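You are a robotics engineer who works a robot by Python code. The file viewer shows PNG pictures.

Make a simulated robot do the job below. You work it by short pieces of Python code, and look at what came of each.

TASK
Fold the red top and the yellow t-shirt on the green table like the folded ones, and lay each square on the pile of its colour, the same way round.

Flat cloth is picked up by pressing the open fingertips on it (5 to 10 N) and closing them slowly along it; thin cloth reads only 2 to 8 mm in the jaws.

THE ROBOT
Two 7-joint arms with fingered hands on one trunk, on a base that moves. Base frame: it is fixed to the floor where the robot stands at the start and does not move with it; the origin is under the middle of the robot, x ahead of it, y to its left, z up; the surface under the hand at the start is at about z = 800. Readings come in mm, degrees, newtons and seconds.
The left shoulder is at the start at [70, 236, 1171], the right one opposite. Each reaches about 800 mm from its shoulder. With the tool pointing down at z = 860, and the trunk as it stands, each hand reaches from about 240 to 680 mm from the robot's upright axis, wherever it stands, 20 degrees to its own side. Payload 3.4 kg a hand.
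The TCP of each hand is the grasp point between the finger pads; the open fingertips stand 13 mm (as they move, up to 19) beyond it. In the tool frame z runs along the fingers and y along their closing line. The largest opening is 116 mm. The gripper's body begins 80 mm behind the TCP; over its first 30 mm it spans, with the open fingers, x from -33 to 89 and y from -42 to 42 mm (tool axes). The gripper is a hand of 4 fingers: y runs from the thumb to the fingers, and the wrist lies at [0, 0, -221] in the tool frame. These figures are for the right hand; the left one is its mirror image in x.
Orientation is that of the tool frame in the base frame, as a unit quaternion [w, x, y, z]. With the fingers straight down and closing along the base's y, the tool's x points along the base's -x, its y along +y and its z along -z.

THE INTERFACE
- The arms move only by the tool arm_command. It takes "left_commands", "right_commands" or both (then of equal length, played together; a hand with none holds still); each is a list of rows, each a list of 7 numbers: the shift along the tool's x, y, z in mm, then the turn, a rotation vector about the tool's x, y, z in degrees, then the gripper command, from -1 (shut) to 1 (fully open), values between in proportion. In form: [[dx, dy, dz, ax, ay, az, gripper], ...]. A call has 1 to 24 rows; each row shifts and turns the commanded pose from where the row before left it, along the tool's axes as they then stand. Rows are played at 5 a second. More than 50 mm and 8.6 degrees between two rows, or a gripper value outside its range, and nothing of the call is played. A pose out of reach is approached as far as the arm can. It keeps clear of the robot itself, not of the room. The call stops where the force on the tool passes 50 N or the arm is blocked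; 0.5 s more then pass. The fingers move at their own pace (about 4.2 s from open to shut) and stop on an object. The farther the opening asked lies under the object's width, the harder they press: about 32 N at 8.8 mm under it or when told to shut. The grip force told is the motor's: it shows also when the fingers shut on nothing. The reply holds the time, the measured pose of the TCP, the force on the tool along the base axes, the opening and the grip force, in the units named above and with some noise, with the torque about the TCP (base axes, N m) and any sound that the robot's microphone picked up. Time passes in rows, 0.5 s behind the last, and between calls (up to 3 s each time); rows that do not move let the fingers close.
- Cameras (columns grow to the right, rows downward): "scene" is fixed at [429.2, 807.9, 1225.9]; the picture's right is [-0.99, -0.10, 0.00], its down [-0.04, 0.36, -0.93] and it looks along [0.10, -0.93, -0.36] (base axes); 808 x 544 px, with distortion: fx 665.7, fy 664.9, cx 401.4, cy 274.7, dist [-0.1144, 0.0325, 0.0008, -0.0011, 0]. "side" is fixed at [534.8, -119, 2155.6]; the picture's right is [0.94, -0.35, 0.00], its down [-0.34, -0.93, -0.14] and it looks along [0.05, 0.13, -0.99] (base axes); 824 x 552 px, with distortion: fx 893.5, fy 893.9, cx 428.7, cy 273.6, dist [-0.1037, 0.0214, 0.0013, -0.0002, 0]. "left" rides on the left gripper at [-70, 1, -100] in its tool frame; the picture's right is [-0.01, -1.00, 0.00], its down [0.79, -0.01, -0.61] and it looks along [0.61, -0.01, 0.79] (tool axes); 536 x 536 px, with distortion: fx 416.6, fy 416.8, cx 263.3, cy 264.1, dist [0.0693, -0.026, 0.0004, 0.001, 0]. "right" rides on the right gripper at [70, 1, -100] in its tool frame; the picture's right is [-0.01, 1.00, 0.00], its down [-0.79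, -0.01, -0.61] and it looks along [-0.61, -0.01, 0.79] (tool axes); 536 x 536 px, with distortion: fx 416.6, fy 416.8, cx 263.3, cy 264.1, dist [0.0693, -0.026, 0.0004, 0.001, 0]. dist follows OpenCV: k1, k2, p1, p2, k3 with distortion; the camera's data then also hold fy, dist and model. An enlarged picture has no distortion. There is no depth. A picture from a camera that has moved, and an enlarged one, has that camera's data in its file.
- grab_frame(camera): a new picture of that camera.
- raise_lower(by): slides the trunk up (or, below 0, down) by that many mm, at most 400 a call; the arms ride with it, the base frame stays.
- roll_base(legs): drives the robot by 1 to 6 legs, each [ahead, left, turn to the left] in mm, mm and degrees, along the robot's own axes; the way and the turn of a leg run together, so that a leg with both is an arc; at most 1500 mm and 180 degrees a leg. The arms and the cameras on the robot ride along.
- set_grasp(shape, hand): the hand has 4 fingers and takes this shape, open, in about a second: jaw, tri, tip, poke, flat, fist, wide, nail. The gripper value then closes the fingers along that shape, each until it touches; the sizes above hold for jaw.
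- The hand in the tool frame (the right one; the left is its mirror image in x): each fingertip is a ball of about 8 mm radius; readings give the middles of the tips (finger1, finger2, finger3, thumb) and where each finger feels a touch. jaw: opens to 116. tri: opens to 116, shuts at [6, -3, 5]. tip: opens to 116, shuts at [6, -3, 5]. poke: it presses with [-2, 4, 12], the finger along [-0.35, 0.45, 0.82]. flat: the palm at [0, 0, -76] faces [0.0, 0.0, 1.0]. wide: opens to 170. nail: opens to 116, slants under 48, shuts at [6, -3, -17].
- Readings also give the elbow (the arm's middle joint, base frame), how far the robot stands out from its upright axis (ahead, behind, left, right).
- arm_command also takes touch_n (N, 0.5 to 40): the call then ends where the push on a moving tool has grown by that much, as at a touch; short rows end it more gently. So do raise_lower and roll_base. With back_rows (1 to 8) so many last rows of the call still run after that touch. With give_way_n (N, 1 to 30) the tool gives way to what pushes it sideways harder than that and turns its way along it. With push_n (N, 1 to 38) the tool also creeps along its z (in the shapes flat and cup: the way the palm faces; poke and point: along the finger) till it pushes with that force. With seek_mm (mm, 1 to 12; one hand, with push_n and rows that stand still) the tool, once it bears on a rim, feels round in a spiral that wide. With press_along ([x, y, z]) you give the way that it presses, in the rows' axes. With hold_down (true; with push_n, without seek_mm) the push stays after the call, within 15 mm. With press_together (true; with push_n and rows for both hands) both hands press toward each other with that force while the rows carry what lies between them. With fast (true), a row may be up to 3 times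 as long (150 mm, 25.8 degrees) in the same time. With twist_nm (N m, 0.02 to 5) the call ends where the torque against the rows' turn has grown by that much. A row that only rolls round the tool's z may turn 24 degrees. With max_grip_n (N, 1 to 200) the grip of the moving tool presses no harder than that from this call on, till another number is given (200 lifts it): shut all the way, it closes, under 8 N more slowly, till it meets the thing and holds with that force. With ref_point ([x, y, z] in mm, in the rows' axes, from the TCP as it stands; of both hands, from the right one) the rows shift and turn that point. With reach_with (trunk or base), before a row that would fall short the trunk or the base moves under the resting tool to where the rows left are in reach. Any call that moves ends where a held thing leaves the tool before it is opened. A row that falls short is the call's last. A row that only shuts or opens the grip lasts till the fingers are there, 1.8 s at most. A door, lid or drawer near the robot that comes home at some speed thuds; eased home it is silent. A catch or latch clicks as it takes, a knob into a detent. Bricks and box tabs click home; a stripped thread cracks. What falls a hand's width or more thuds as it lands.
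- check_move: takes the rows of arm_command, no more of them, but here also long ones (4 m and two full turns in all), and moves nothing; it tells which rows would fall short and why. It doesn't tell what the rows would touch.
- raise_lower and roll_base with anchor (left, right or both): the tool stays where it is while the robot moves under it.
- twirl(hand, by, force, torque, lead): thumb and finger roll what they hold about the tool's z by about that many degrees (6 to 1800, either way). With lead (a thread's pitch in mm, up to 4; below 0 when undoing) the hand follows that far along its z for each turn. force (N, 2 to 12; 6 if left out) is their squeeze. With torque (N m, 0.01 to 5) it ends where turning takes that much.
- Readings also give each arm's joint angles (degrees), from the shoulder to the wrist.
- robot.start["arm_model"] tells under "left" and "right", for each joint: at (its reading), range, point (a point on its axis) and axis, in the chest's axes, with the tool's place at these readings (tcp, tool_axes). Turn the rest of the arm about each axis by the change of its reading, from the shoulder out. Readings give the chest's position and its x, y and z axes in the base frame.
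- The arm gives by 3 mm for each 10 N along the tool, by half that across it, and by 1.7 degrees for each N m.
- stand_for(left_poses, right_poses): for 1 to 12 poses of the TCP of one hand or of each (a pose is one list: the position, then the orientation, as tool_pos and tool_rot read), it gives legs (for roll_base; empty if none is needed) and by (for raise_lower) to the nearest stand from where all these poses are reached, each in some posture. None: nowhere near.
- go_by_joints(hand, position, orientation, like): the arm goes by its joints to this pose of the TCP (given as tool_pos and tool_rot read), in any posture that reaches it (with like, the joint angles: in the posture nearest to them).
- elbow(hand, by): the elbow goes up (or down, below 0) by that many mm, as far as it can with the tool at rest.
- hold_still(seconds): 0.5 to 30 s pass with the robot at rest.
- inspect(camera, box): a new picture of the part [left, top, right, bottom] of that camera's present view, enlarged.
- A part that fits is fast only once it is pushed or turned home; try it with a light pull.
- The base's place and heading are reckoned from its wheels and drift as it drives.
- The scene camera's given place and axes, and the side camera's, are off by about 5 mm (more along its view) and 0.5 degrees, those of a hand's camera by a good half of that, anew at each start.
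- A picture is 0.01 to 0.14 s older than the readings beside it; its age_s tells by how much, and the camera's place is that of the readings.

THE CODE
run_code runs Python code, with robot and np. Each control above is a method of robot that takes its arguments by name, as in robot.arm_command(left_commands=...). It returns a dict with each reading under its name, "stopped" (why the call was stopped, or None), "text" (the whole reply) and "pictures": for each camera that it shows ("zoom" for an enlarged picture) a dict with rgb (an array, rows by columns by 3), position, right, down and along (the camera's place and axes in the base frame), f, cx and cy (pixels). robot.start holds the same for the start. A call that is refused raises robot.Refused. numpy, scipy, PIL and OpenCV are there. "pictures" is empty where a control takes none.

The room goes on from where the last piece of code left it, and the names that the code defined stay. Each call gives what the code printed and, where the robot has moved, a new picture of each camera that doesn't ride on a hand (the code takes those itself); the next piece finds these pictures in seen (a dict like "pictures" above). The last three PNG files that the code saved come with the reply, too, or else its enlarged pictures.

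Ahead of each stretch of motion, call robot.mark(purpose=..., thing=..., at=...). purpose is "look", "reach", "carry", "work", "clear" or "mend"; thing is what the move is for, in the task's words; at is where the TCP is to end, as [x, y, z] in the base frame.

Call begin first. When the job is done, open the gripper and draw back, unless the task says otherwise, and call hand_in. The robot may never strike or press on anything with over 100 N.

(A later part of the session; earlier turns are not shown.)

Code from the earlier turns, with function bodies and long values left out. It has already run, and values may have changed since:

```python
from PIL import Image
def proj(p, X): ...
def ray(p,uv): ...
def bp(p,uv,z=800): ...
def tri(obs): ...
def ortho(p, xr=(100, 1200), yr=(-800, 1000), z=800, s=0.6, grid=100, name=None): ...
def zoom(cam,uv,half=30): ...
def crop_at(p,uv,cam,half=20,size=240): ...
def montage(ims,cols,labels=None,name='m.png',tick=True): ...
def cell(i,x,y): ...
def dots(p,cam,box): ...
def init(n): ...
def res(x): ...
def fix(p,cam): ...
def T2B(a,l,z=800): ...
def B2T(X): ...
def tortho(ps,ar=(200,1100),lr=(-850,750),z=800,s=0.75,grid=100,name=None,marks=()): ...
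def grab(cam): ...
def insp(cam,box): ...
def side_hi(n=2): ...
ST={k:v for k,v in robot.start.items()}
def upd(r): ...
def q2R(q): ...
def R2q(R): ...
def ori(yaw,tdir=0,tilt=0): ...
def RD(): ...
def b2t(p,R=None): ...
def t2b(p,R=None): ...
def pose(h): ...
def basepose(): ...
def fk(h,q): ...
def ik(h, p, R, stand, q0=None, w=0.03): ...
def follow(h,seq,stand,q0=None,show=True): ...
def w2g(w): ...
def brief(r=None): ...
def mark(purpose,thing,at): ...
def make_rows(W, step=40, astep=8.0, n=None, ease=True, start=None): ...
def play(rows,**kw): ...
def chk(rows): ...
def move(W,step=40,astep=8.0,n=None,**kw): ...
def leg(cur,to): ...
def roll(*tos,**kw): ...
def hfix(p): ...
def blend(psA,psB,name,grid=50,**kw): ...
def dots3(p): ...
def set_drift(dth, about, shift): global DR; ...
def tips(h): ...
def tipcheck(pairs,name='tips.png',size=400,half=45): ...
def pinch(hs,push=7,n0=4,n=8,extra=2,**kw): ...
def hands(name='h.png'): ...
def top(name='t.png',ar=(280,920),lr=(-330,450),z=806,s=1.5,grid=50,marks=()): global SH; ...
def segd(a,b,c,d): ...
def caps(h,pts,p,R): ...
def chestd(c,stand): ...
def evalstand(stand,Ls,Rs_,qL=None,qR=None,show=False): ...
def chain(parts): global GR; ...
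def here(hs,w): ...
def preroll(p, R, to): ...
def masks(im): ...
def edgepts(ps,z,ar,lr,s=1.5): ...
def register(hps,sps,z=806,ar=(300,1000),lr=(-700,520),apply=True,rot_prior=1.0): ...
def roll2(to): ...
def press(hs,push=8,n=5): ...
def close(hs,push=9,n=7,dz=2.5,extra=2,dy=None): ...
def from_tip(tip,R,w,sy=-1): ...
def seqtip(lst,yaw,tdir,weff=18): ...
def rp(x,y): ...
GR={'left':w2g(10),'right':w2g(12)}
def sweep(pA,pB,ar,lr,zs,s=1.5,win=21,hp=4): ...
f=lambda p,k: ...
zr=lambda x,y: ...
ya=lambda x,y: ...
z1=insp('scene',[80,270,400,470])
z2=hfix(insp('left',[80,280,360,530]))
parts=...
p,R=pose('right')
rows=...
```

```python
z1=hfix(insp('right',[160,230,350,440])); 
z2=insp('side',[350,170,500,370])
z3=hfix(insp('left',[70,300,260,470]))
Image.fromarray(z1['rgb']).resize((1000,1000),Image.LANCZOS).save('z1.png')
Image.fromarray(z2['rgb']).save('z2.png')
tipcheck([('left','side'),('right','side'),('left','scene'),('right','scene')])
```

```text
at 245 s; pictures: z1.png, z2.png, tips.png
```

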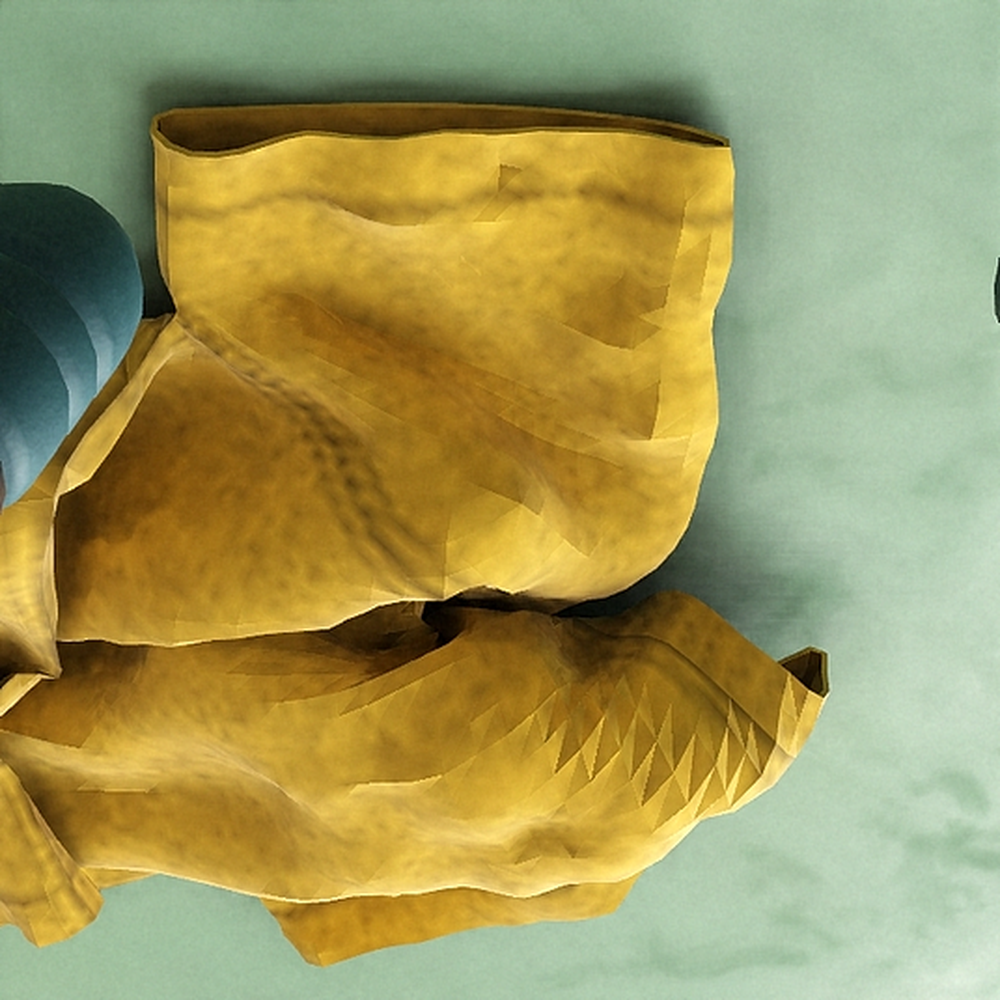

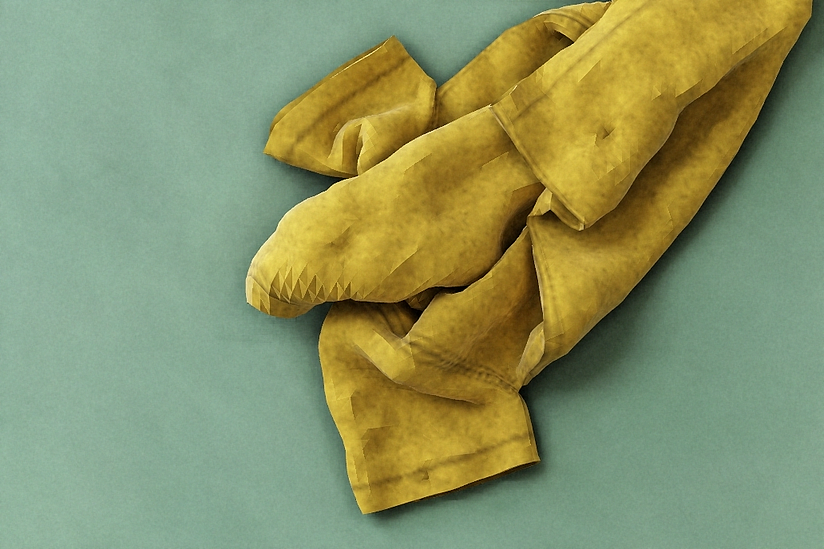

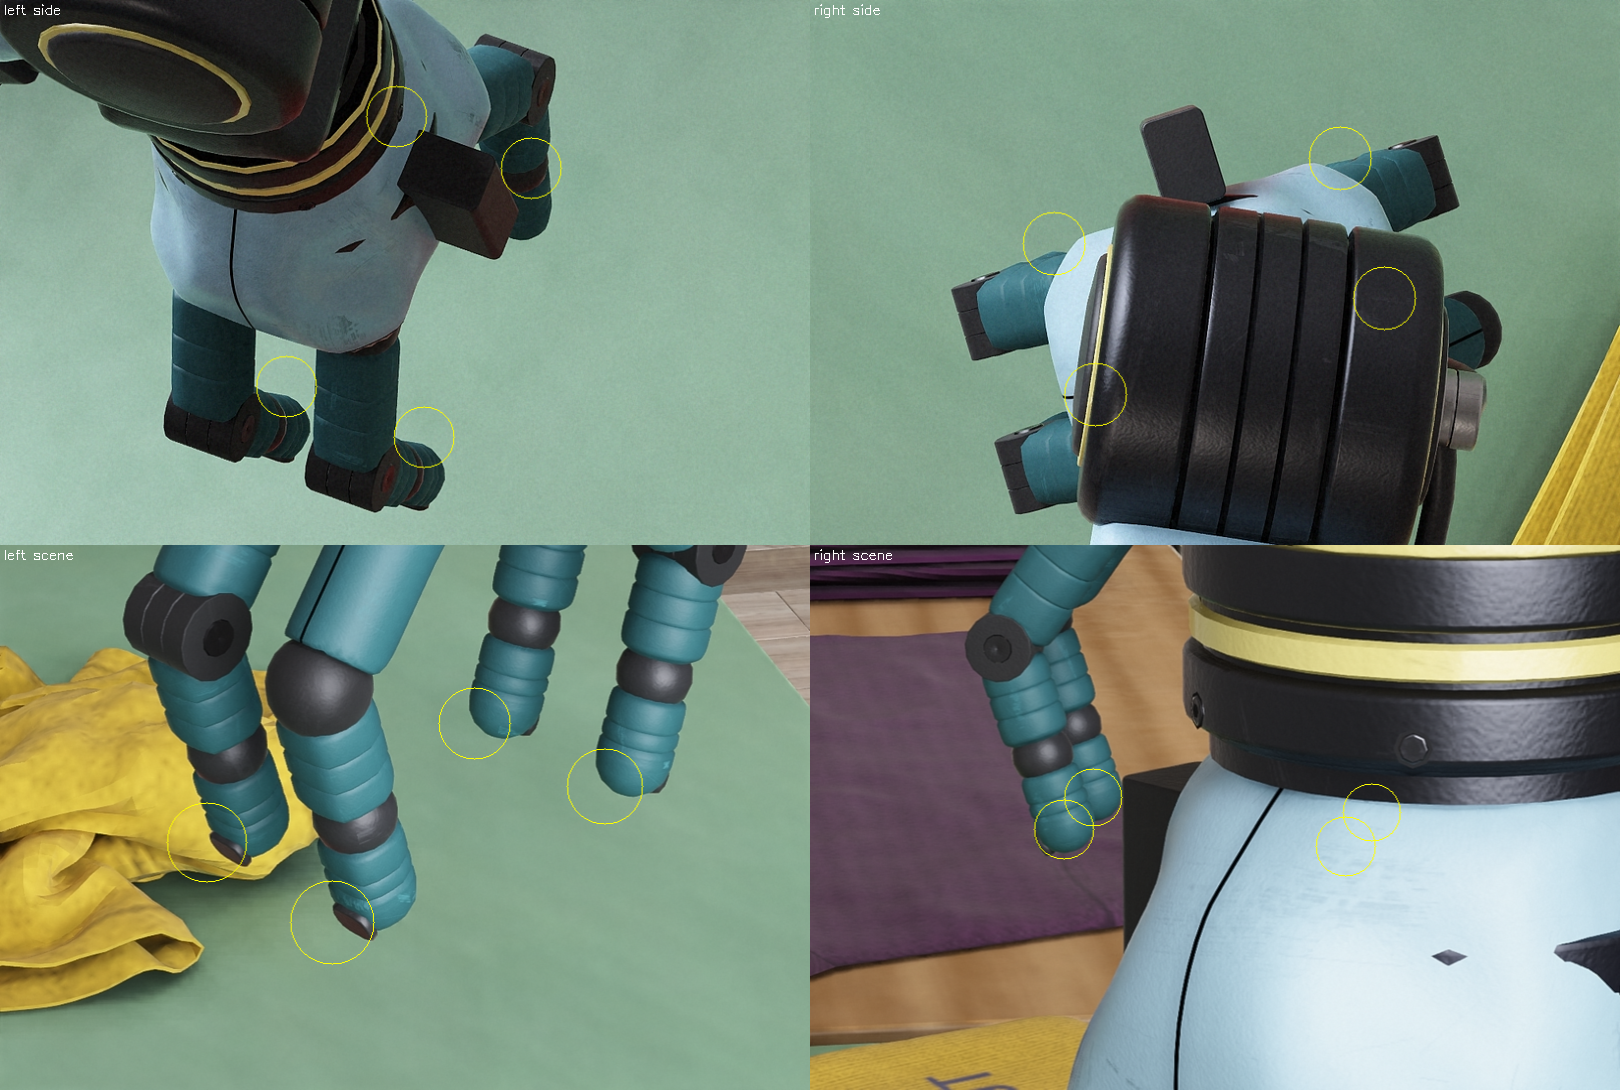

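```python
set_drift(0.65,(515,-50),(-4.7,-8.3))
brief()
tipcheck([('left','side'),('right','side'),('left','scene'),('right','scene')])
HL,HR=hands('h.png')
z1=hfix(insp('right',[160,230,350,440])); z3=hfix(insp('left',[70,300,260,470]))
SH=side_hi()
ims=[tortho(SH,(470,700),(-260,40),803,2.2,50),tortho(z1,(470,700),(-260,40),803,2.2,50),tortho(z3,(470,700),(-260,40),803,2.2,50)]
montage(ims,2,['side','right','left'],'o.png',tick=False)
```

```text
left [546.  229.3 995.7] yaw -147 z [ 0. -0. -1.] w 59.8 gf 0.1 F [ 0.1 -0.3 -0.4] q [ 89.  63. -81. 113.  93. -97. -98.]
right [ 478.5 -344.8  989.6] yaw 161 z [ 0.  0. -1.] w 58.6 gf 0.0 F [ 0.1 -0.3  0.2] q [ 116.   85. -109.  129.   96.  -94. -116.]
t 245.2 base [114.4 -38.    1.1] chest z 1174.9 stopped: None
at 245 s; pictures: tips.png, h.png, o.png
```

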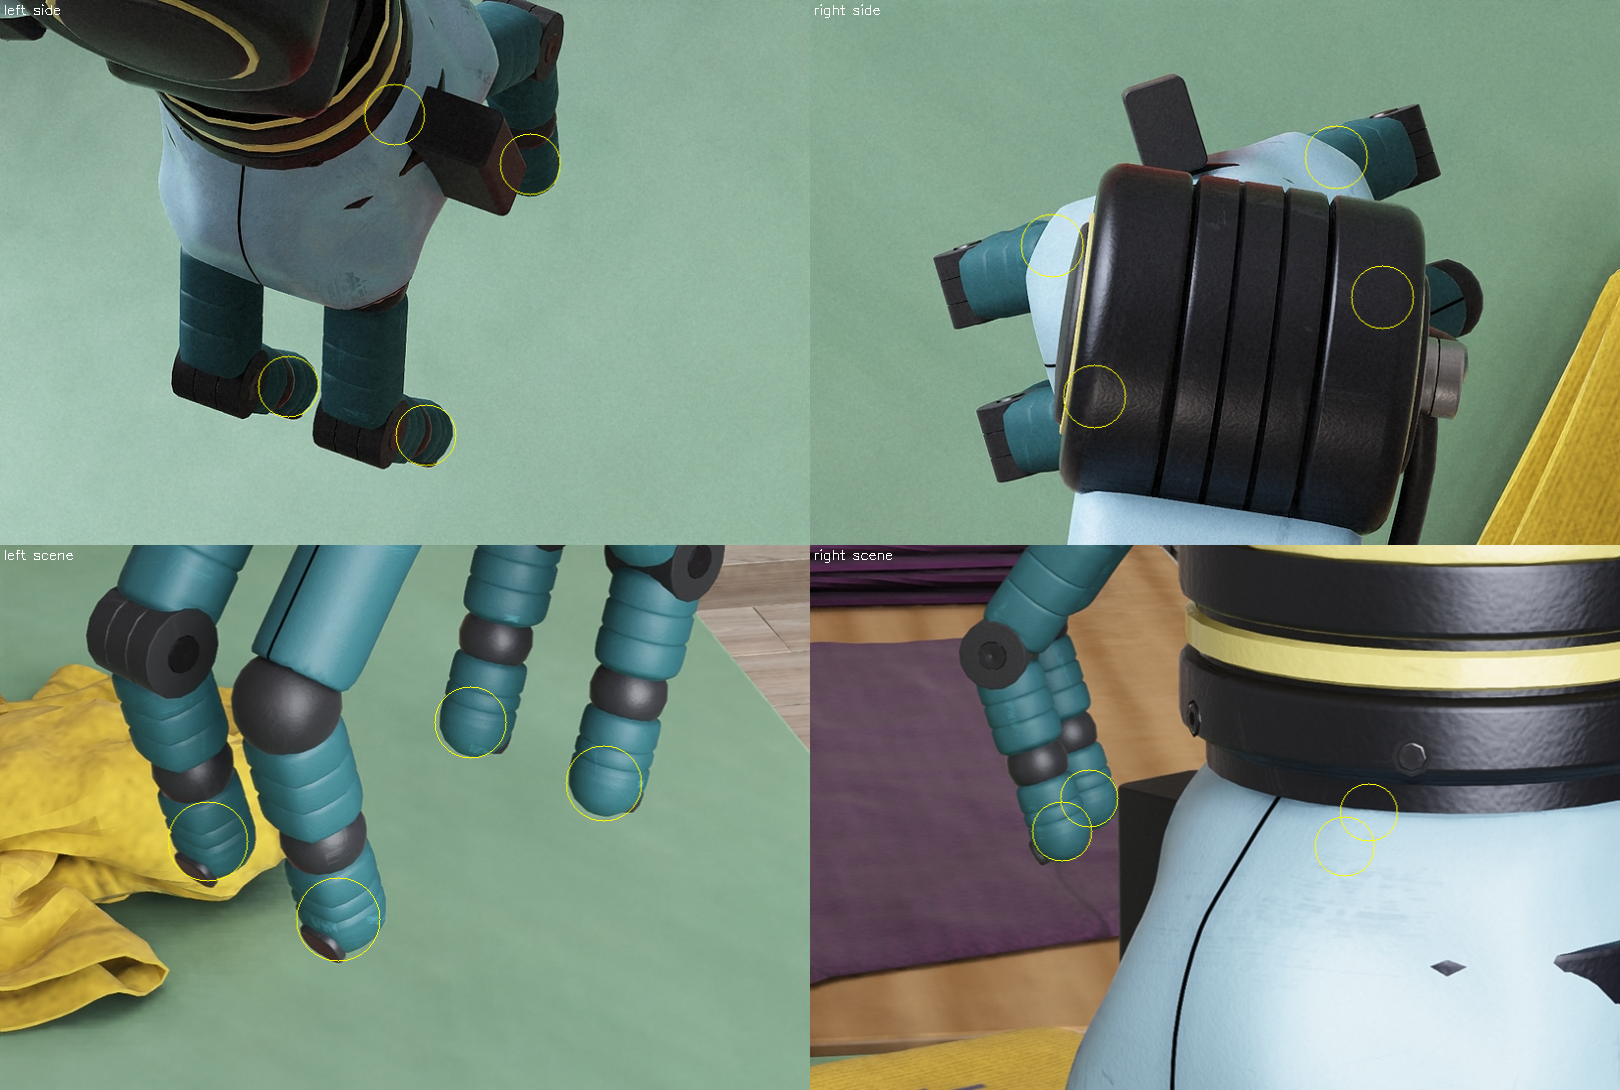

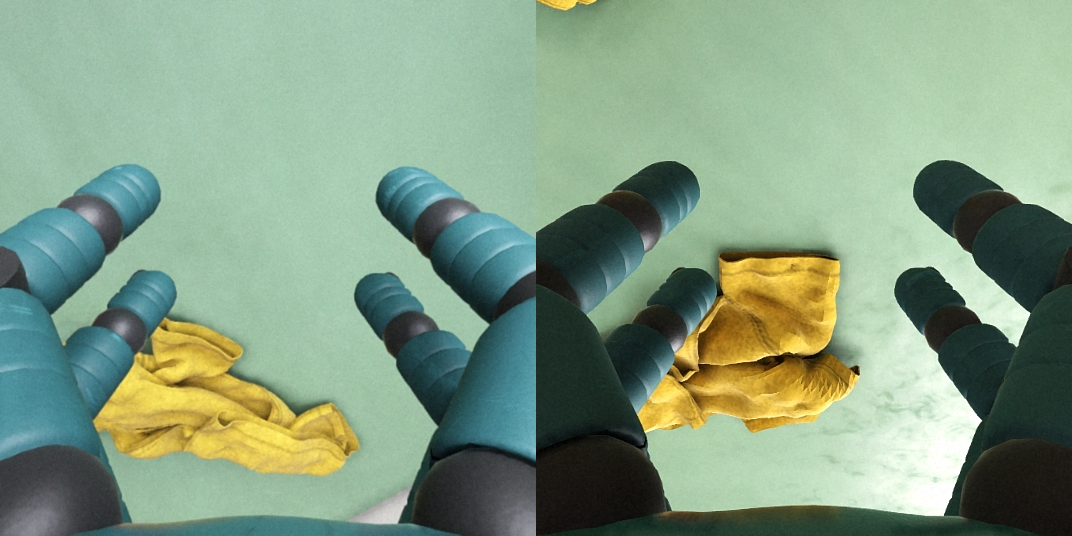

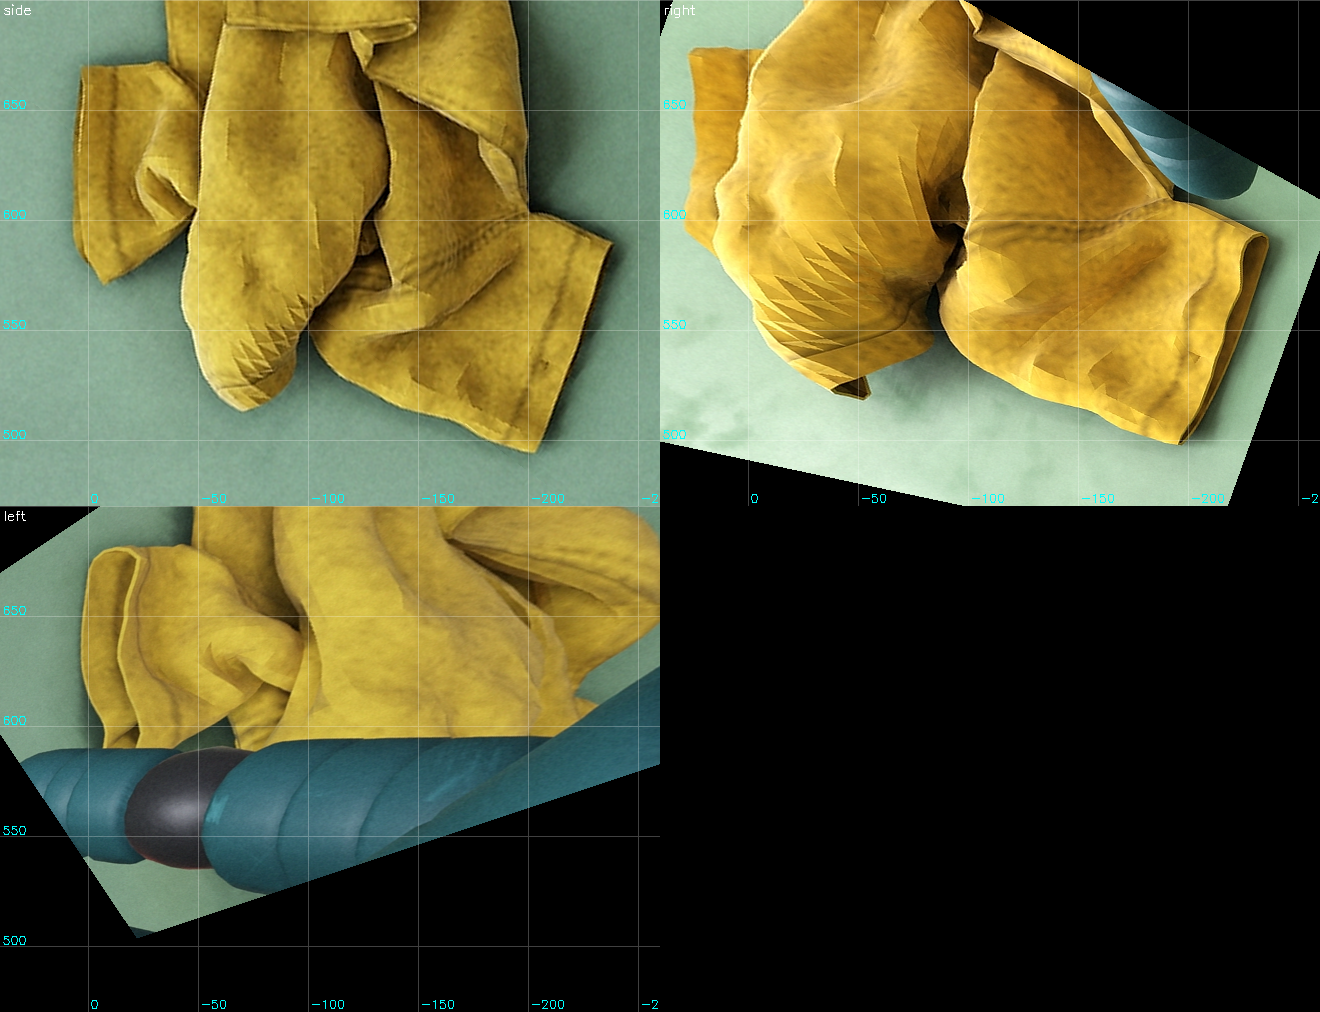

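```python
RL=ori(-90,-90,6); RR=ori(153,-27,6)
pL=from_tip((613,13.5,815),RL,26,-1); pR=from_tip((510.5,-131,815),RR,22,+1)
print(pL,pR)
W={'left':[(pL+[-8,35,95],ori(-100,-90,5),34),(pL+[0,3,28],RL,26),(pL,RL,26)],
   'right':[(pR+[-12,-35,95],ori(154,-27,5),30),(pR+[-2,0,28],RR,22),(pR,RR,22)]}
rows,seq=make_rows(W,step=40)
b=basepose(); print(evalstand((*b,1175),seq['left'],seq['right']))
chk(rows)
```

```text
[613.          -6.86231749 822.16770721] [ 526.87070673 -139.34129171  821.95865028]
(np.float64(0.0), 71, 143, 77, 130)
9 rows; every row is in reach
left fingertips at the last pose, as now bent (base frame): [[575.0, 140.0, 821.0], [611.0, 152.0, 821.0], [587.0, 224.0, 813.0], [551.0, 212.0, 813.0]]
right fingertips at the last pose, as now bent (base frame): [[499.0, 17.0, 813.0], [506.0, 54.0, 812.0], [580.0, 43.0, 821.0], [574.0, 6.0, 821.0]]
at 245 s; pictures: scene, side
```

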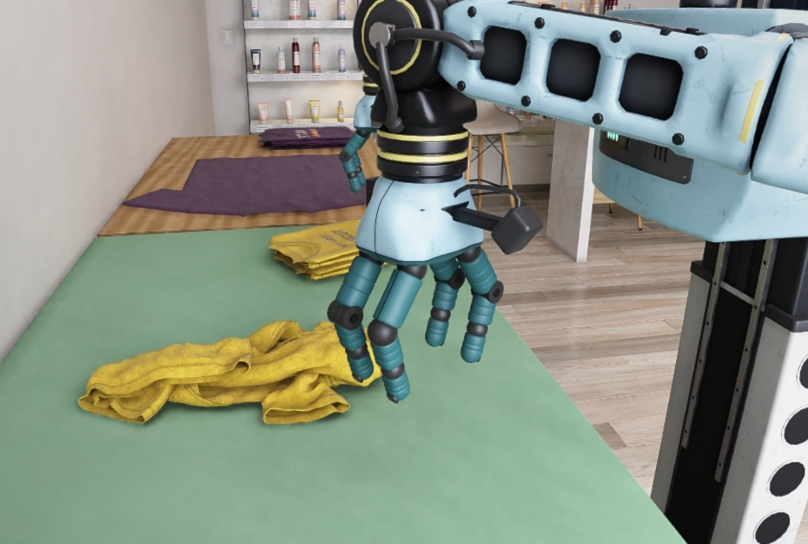

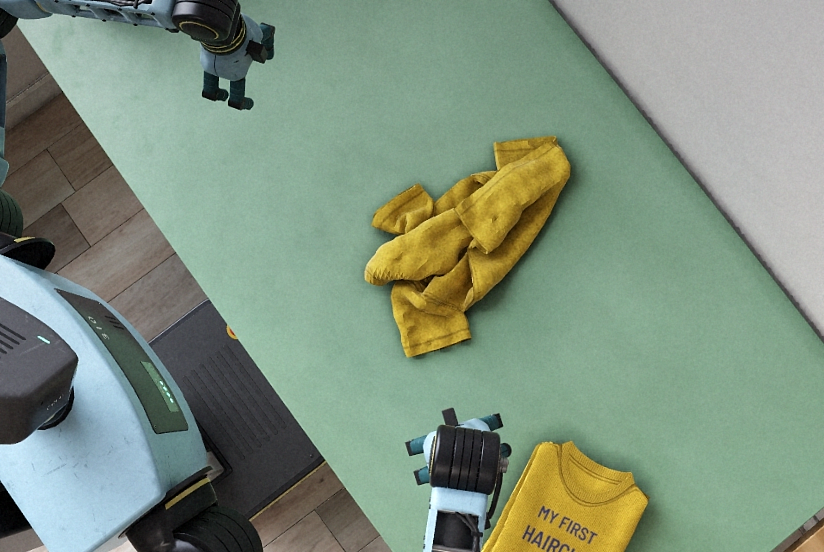

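```python
mark('reach','yellow t-shirt',pR)
r=play(rows); brief()
HL,HR=hands('h.png')
for h in ('left','right'): print(h,np.round(tips(h)).tolist())
```

```text
left [613.   -7.8 821.9] yaw -90 z [ 0.   -0.11 -0.99] w 25.8 gf 0.1 F [-0.1 -1.5  0.1] q [ 73.  17. -91.  77.  78. -76. -31.]
right [ 525.7 -139.   821.8] yaw 153 z [ 0.09 -0.05 -0.99] w 21.8 gf 0.0 F [-0.5 -0.3  0.6] q [  96.   32. -121.  112.   77.  -65.  -69.]
t 247.6 base [114.4 -38.    1.1] chest z 1174.8 stopped: None
left [[594.0, -29.0, 819.0], [632.0, -29.0, 820.0], [632.0, 12.0, 814.0], [593.0, 13.0, 814.0]]
right [[501.0, -148.0, 815.0], [518.0, -114.0, 815.0], [550.0, -130.0, 818.0], [535.0, -165.0, 819.0]]
at 248 s; pictures: scene, side, h.png
```

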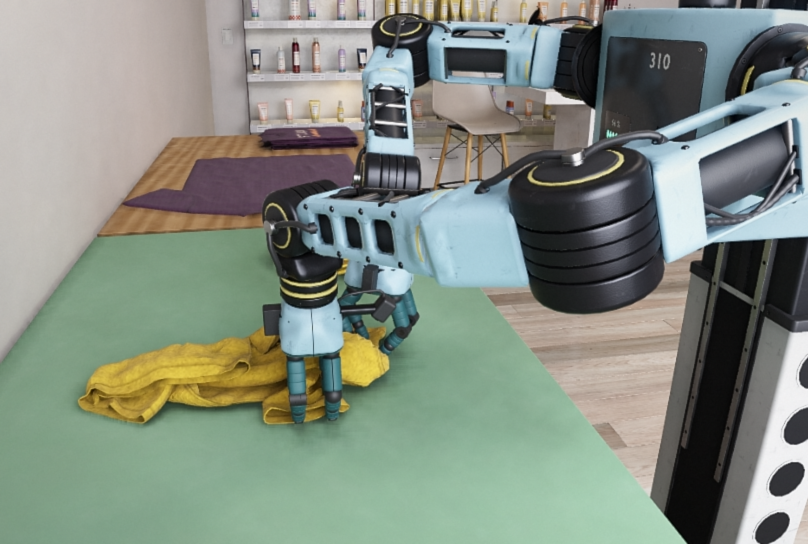

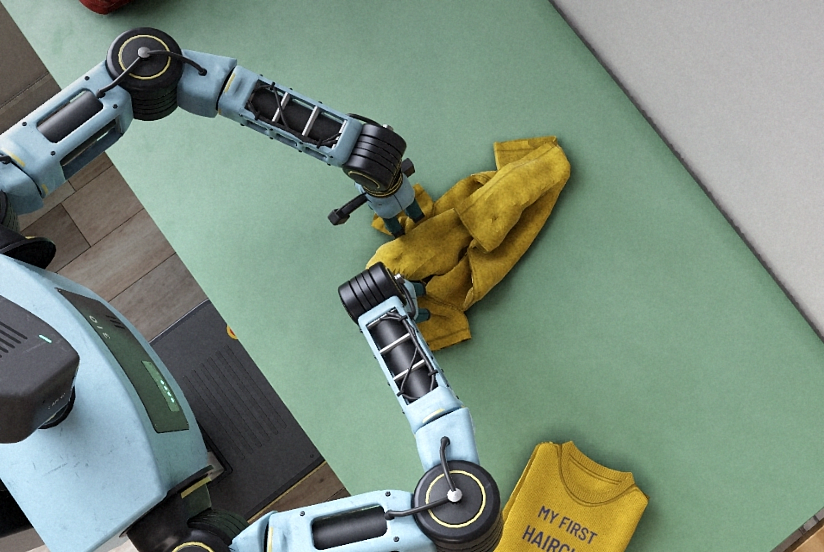

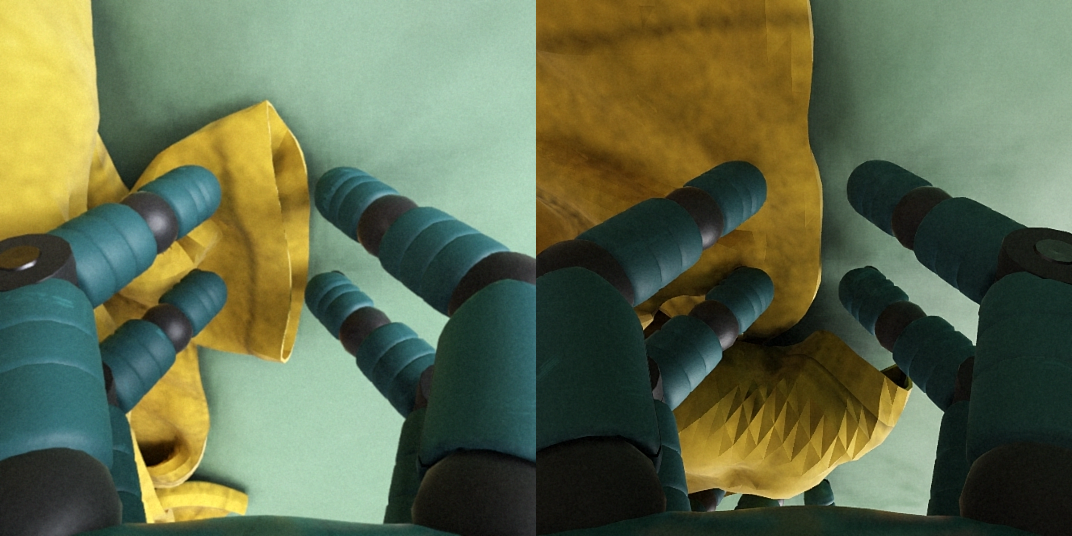

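```python
r=play({'left':[[0,0,1,0,0,0,GR['left']]]*5,'right':[[0,-0.9,1,0,0,0,GR['right']]]*5},push_n=8)
for h in ('left','right'): print(h,np.round(tips(h)).tolist(),np.round(ST[h+'_force'],1) if h+'_force' in ST else '')
r=close(['left','right'],push=8,n=6,dz=3,dy={'left':6,'right':-6}); brief()
HL,HR=hands('h.png')
```

```text
left [[594.0, -29.0, 813.0], [632.0, -28.0, 813.0], [632.0, 13.0, 810.0], [594.0, 13.0, 809.0]] 
right [[503.0, -148.0, 809.0], [521.0, -115.0, 808.0], [553.0, -131.0, 811.0], [538.0, -165.0, 812.0]] 
left tips [[595.0, -20.0, 812.0], [631.0, -21.0, 811.0], [632.0, -5.0, 810.0], [594.0, -4.0, 809.0]] [[-17.6, 6.8, -0.1], [18.2, 7.8, 0.7], [19.2, -8.3, 0.3], [-19.1, -9.7, 1.1]]
right tips [[520.0, -157.0, 809.0], [537.0, -122.0, 808.0], [550.0, -129.0, 810.0], [535.0, -165.0, 810.0]] [[18.7, 7.5, 1.1], [-19.4, 8.0, 1.5], [-19.1, -7.0, 1.4], [19.5, -9.5, 1.4]]
left [612.9 -13.6 811. ] yaw -90 z [ 0.   -0.1  -0.99] w 17.7 gf 32.0 F [-1.1  2.1  9. ] q [ 72.  15. -91.  74.  78. -75. -31.]
right [ 535.1 -143.1  810.7] yaw 153 z [ 0.1  -0.05 -0.99] w 14.8 gf 32.2 F [-2.6  0.3  8.8] q [  94.   32. -121.  109.   77.  -63.  -71.]
t 251.6 base [114.4 -38.    1.1] chest z 1174.9 stopped: None
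at 252 s; pictures: scene, side, h.png
```

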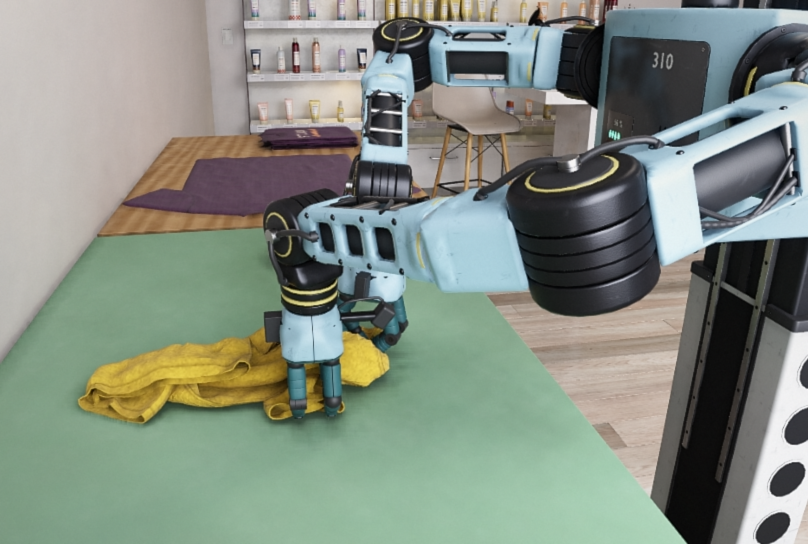

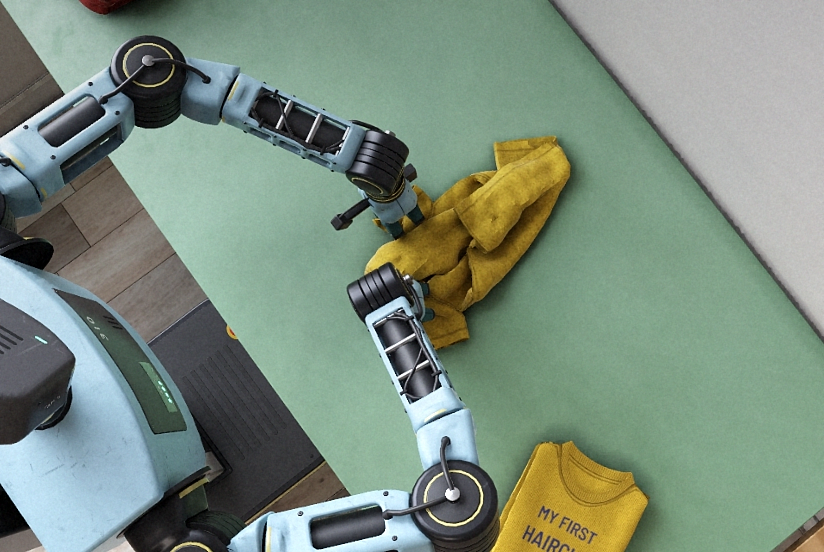

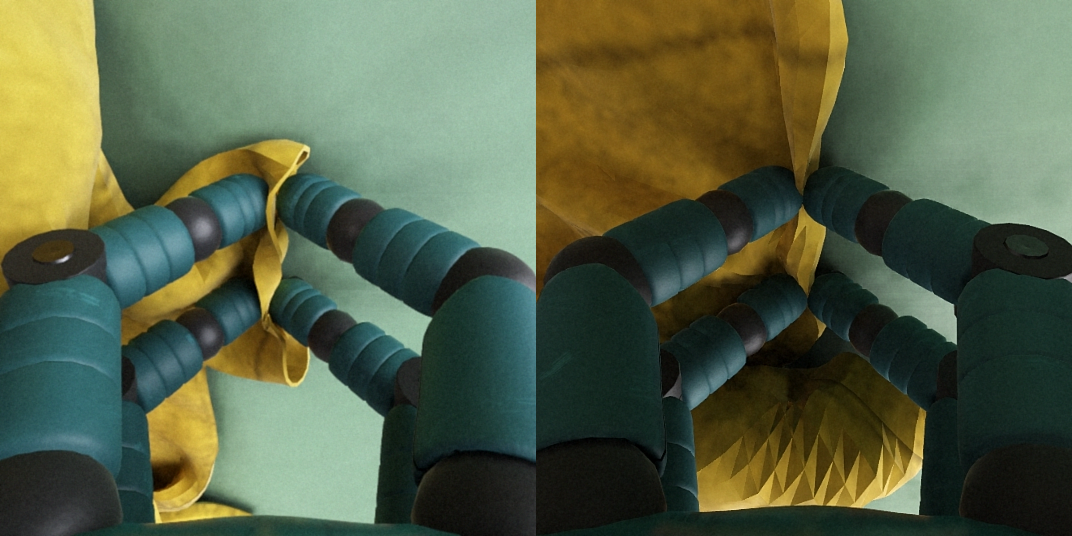

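```python
mark('work','yellow t-shirt',(560,112,850))
W={'left':[((610,0,845),ori(-91,-90,6),None),((585,60,870),ori(-98,-98,8),None),((555,112,850),ori(-105,-105,8),None)],
   'right':[((533,-146,845),ori(154,-26,6),None),((526,-165,870),ori(162,-18,6),None),((520,-185,850),ori(168,-12,6),None)]}
r=move(W,step=25); brief()
top('t.png',(440,940),(-330,220),803,1.8,50)
HL,HR=hands('h.png')
```

```text
left [555.3 111.6 846.9] yaw -105 z [-0.04 -0.13 -0.99] w 17.2 gf 32.0 F [-0.3 -0.9  0.1] q [ 73.  45. -89. 104.  82. -77. -48.]
right [ 521.2 -185.9  846.7] yaw 168 z [ 0.1  -0.03 -0.99] w 14.5 gf 32.0 F [-0.  -0.4  0.3] q [ 101.   44. -122.  120.   78.  -65.  -88.]
t 254.1 base [114.4 -38.    1.1] chest z 1174.8 stopped: None
at 254 s; pictures: scene, side, t.png, h.png
```

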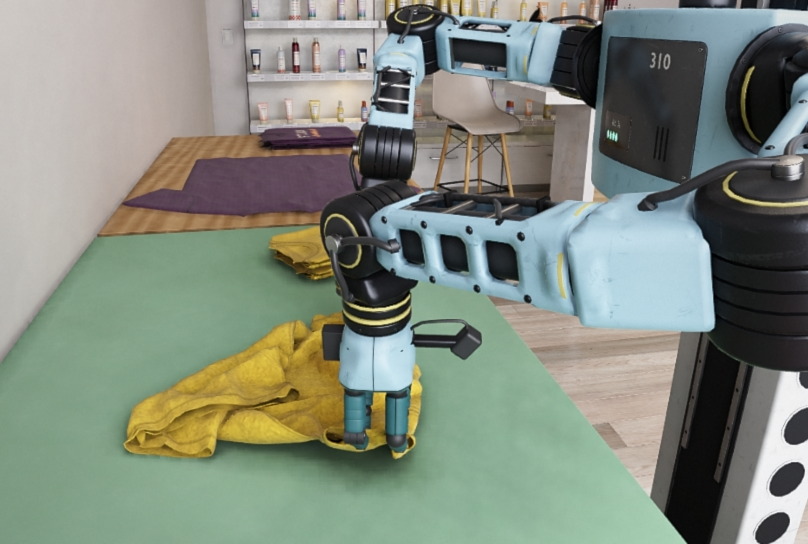

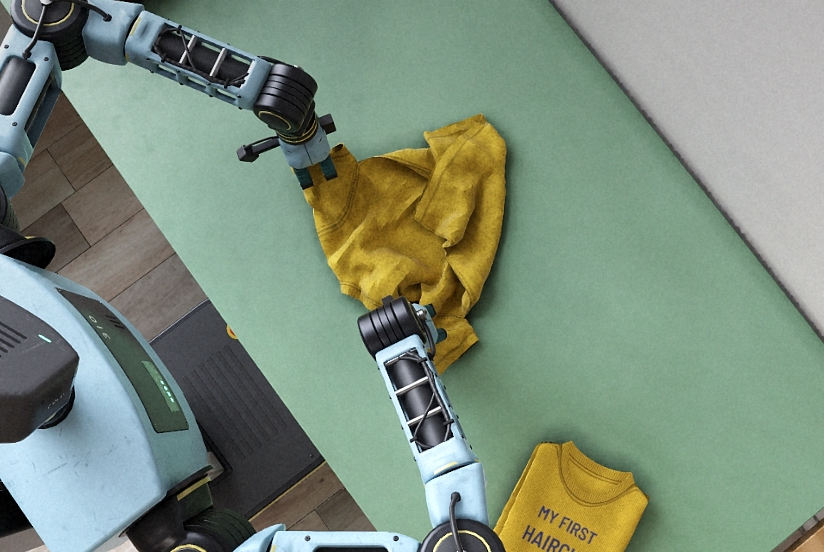

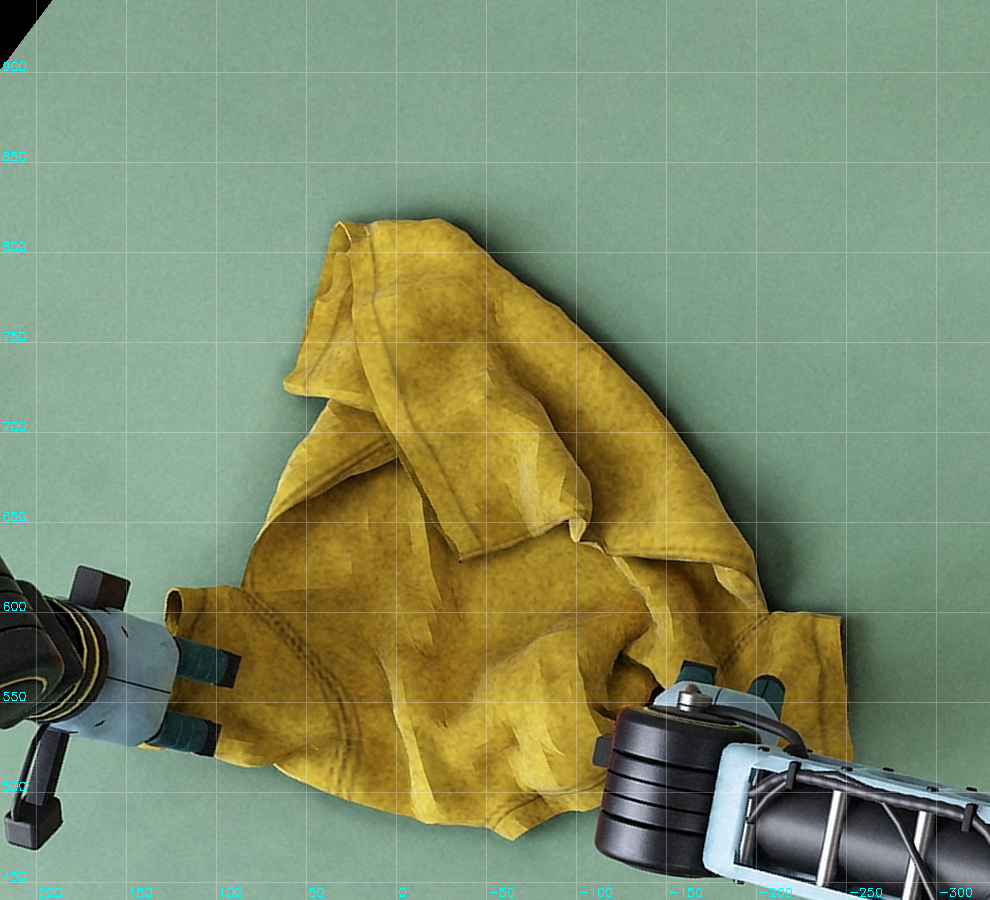

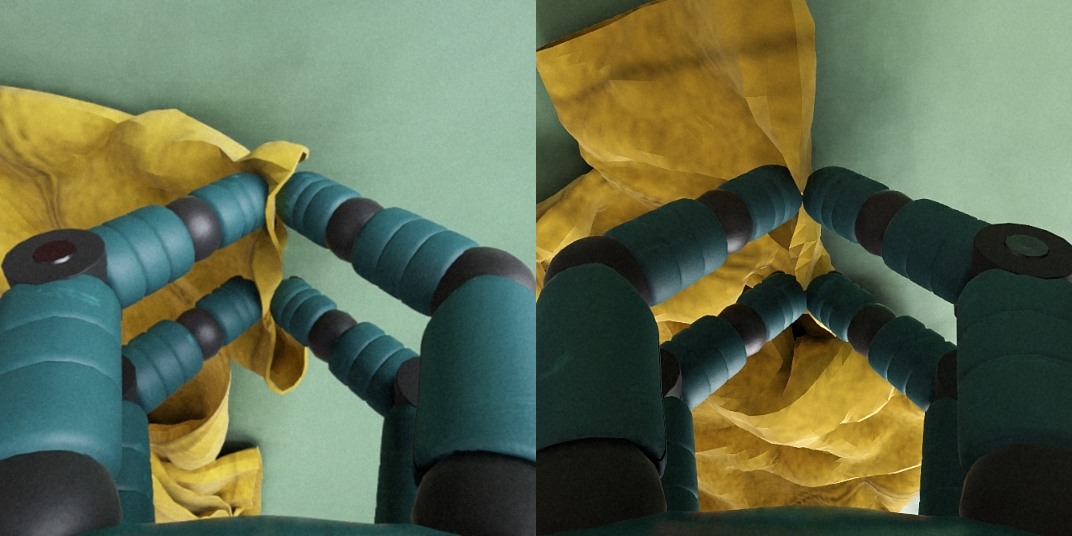

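```python
mark('reach','yellow t-shirt',(520,78,850))
R1=ori(-105,-105,8)
rows=chain([({'left':[((552,122,835),R1,None),((548,128,819),R1,None)]},dict(step=15)),
            ({'left':[((548,130,819),R1,34)]},dict(n=4,ease=False)),
            ({'left':[((546,134,850),ori(-110,-100,6),34),((528,105,868),ori(-150,-50,5),30),((515,80,858),ori(-193,-13,6),26)]},dict(step=25))])
r=play(rows); brief()
top('t.png',(440,940),(-330,220),803,1.8,50)
HL,HR=hands('h.png')
tortho(HL,(450,620),(-60,180),803,4,20,'o.png')
```

```text
left [514.5  79.7 857.7] yaw 167 z [ 0.11 -0.03 -0.99] w 25.8 gf 0.2 F [-0.2 -0.6  0.2] q [  79.   43.  -96.  119.   70.  -79. -116.]
right [ 521.2 -185.9  846.6] yaw 168 z [ 0.1  -0.02 -0.99] w 14.5 gf 31.9 F [ 0.3 -0.2  0.3] q [ 101.   44. -122.  120.   78.  -65.  -88.]
t 259.1 base [114.4 -38.    1.1] chest z 1175.1 stopped: None
at 259 s; pictures: scene, side, t.png, h.png, o.png
```

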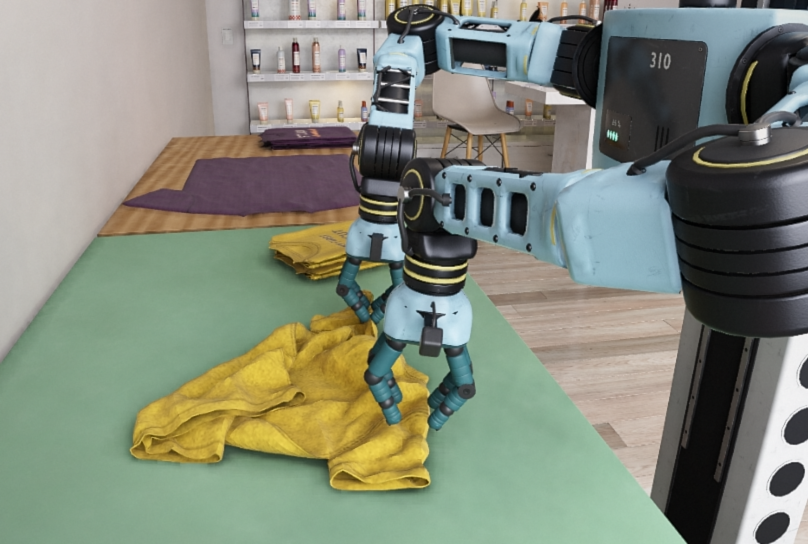

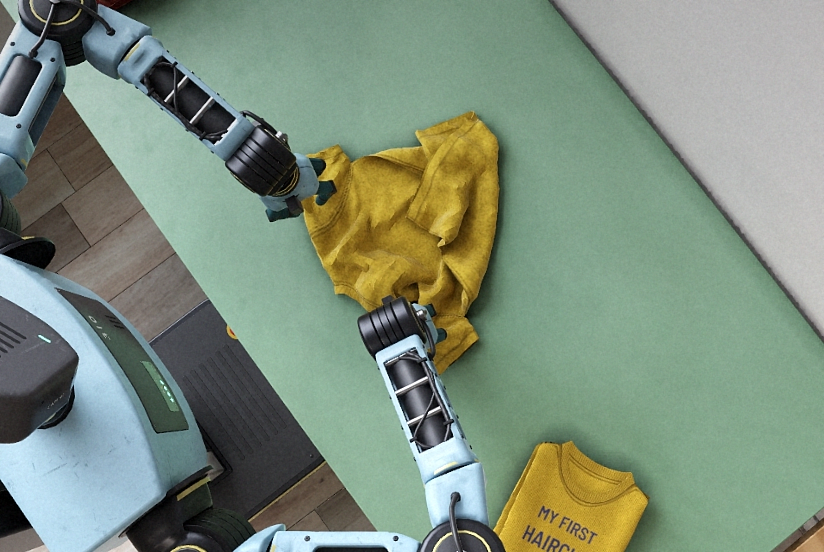

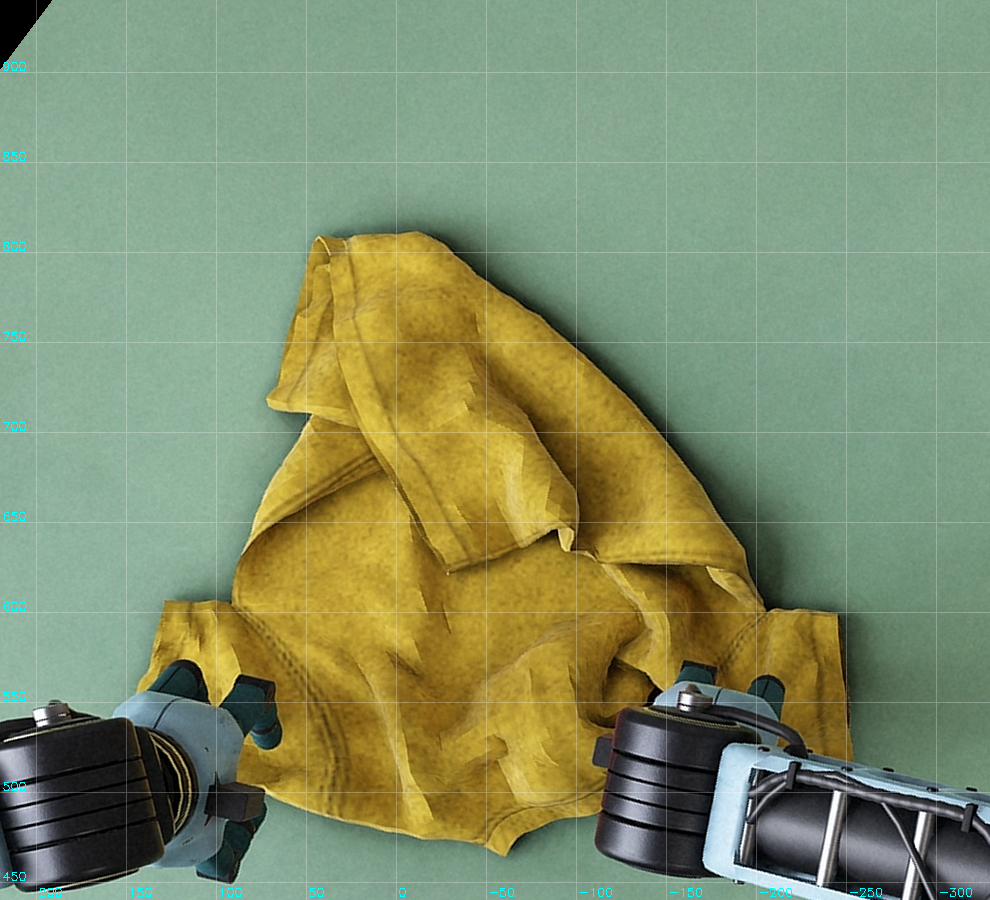

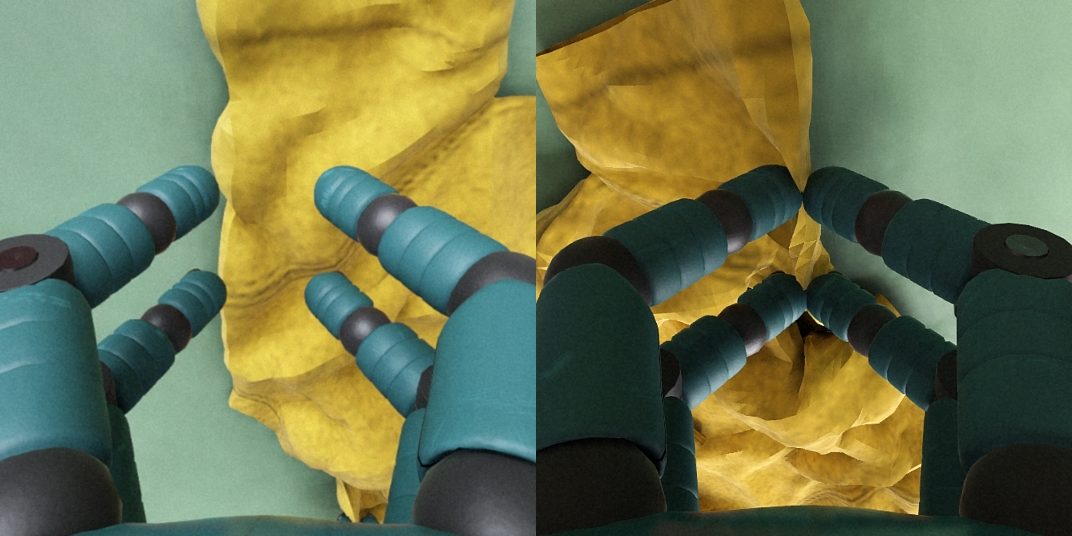

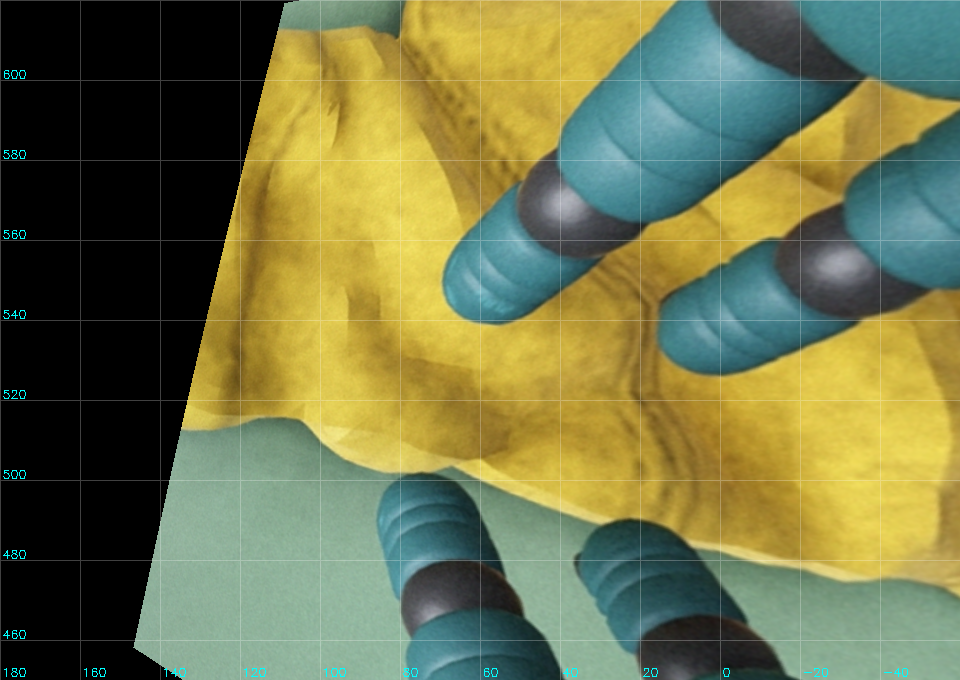

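```python
RL=ori(163,-17,6); pL=from_tip((490,70.5,814),RL,24,+1); print(pL)
mark('reach','yellow t-shirt',pL)
r=move({'left':[(pL+[0,0,20],RL,24),(pL,RL,24)]},step=15)
r=play({'left':[[0,0,1,0,0,0,GR['left']]]*4},push_n=8)
print(np.round(tips('left')).tolist())
a=hfix(grab('left'))
r=close(['left'],push=8,n=6,dz=3,dy={'left':-5}); brief()
b=hfix(grab('left')); montage([a['rgb'],b['rgb']],2,name='h.png',tick=False)
```

```text
[508.52151504  64.83740459 821.06317874]
[[496.0, 88.0, 808.0], [485.0, 52.0, 810.0], [523.0, 41.0, 811.0], [533.0, 77.0, 811.0]]
left tips [[513.0, 83.0, 809.0], [501.0, 47.0, 810.0], [514.0, 43.0, 811.0], [529.0, 79.0, 811.0]] [[-18.4, 6.9, 1.9], [19.4, 7.8, 1.5], [19.8, -6.6, 1.9], [-19.5, -9.7, 1.9]]
left [513.5  63.5 812. ] yaw 163 z [ 0.1  -0.03 -0.99] w 11.5 gf 31.8 F [-2.5  0.7  7.3] q [  75.   38. -101.  113.   65.  -74. -118.]
right [ 520.7 -186.   846.9] yaw 168 z [ 0.1  -0.02 -0.99] w 14.5 gf 32.2 F [ 0.  -0.6 -0.1] q [ 101.   44. -122.  120.   78.  -65.  -89.]
t 263.8 base [114.4 -38.    1.1] chest z 1174.9 stopped: None
at 264 s; pictures: scene, side, h.png
```

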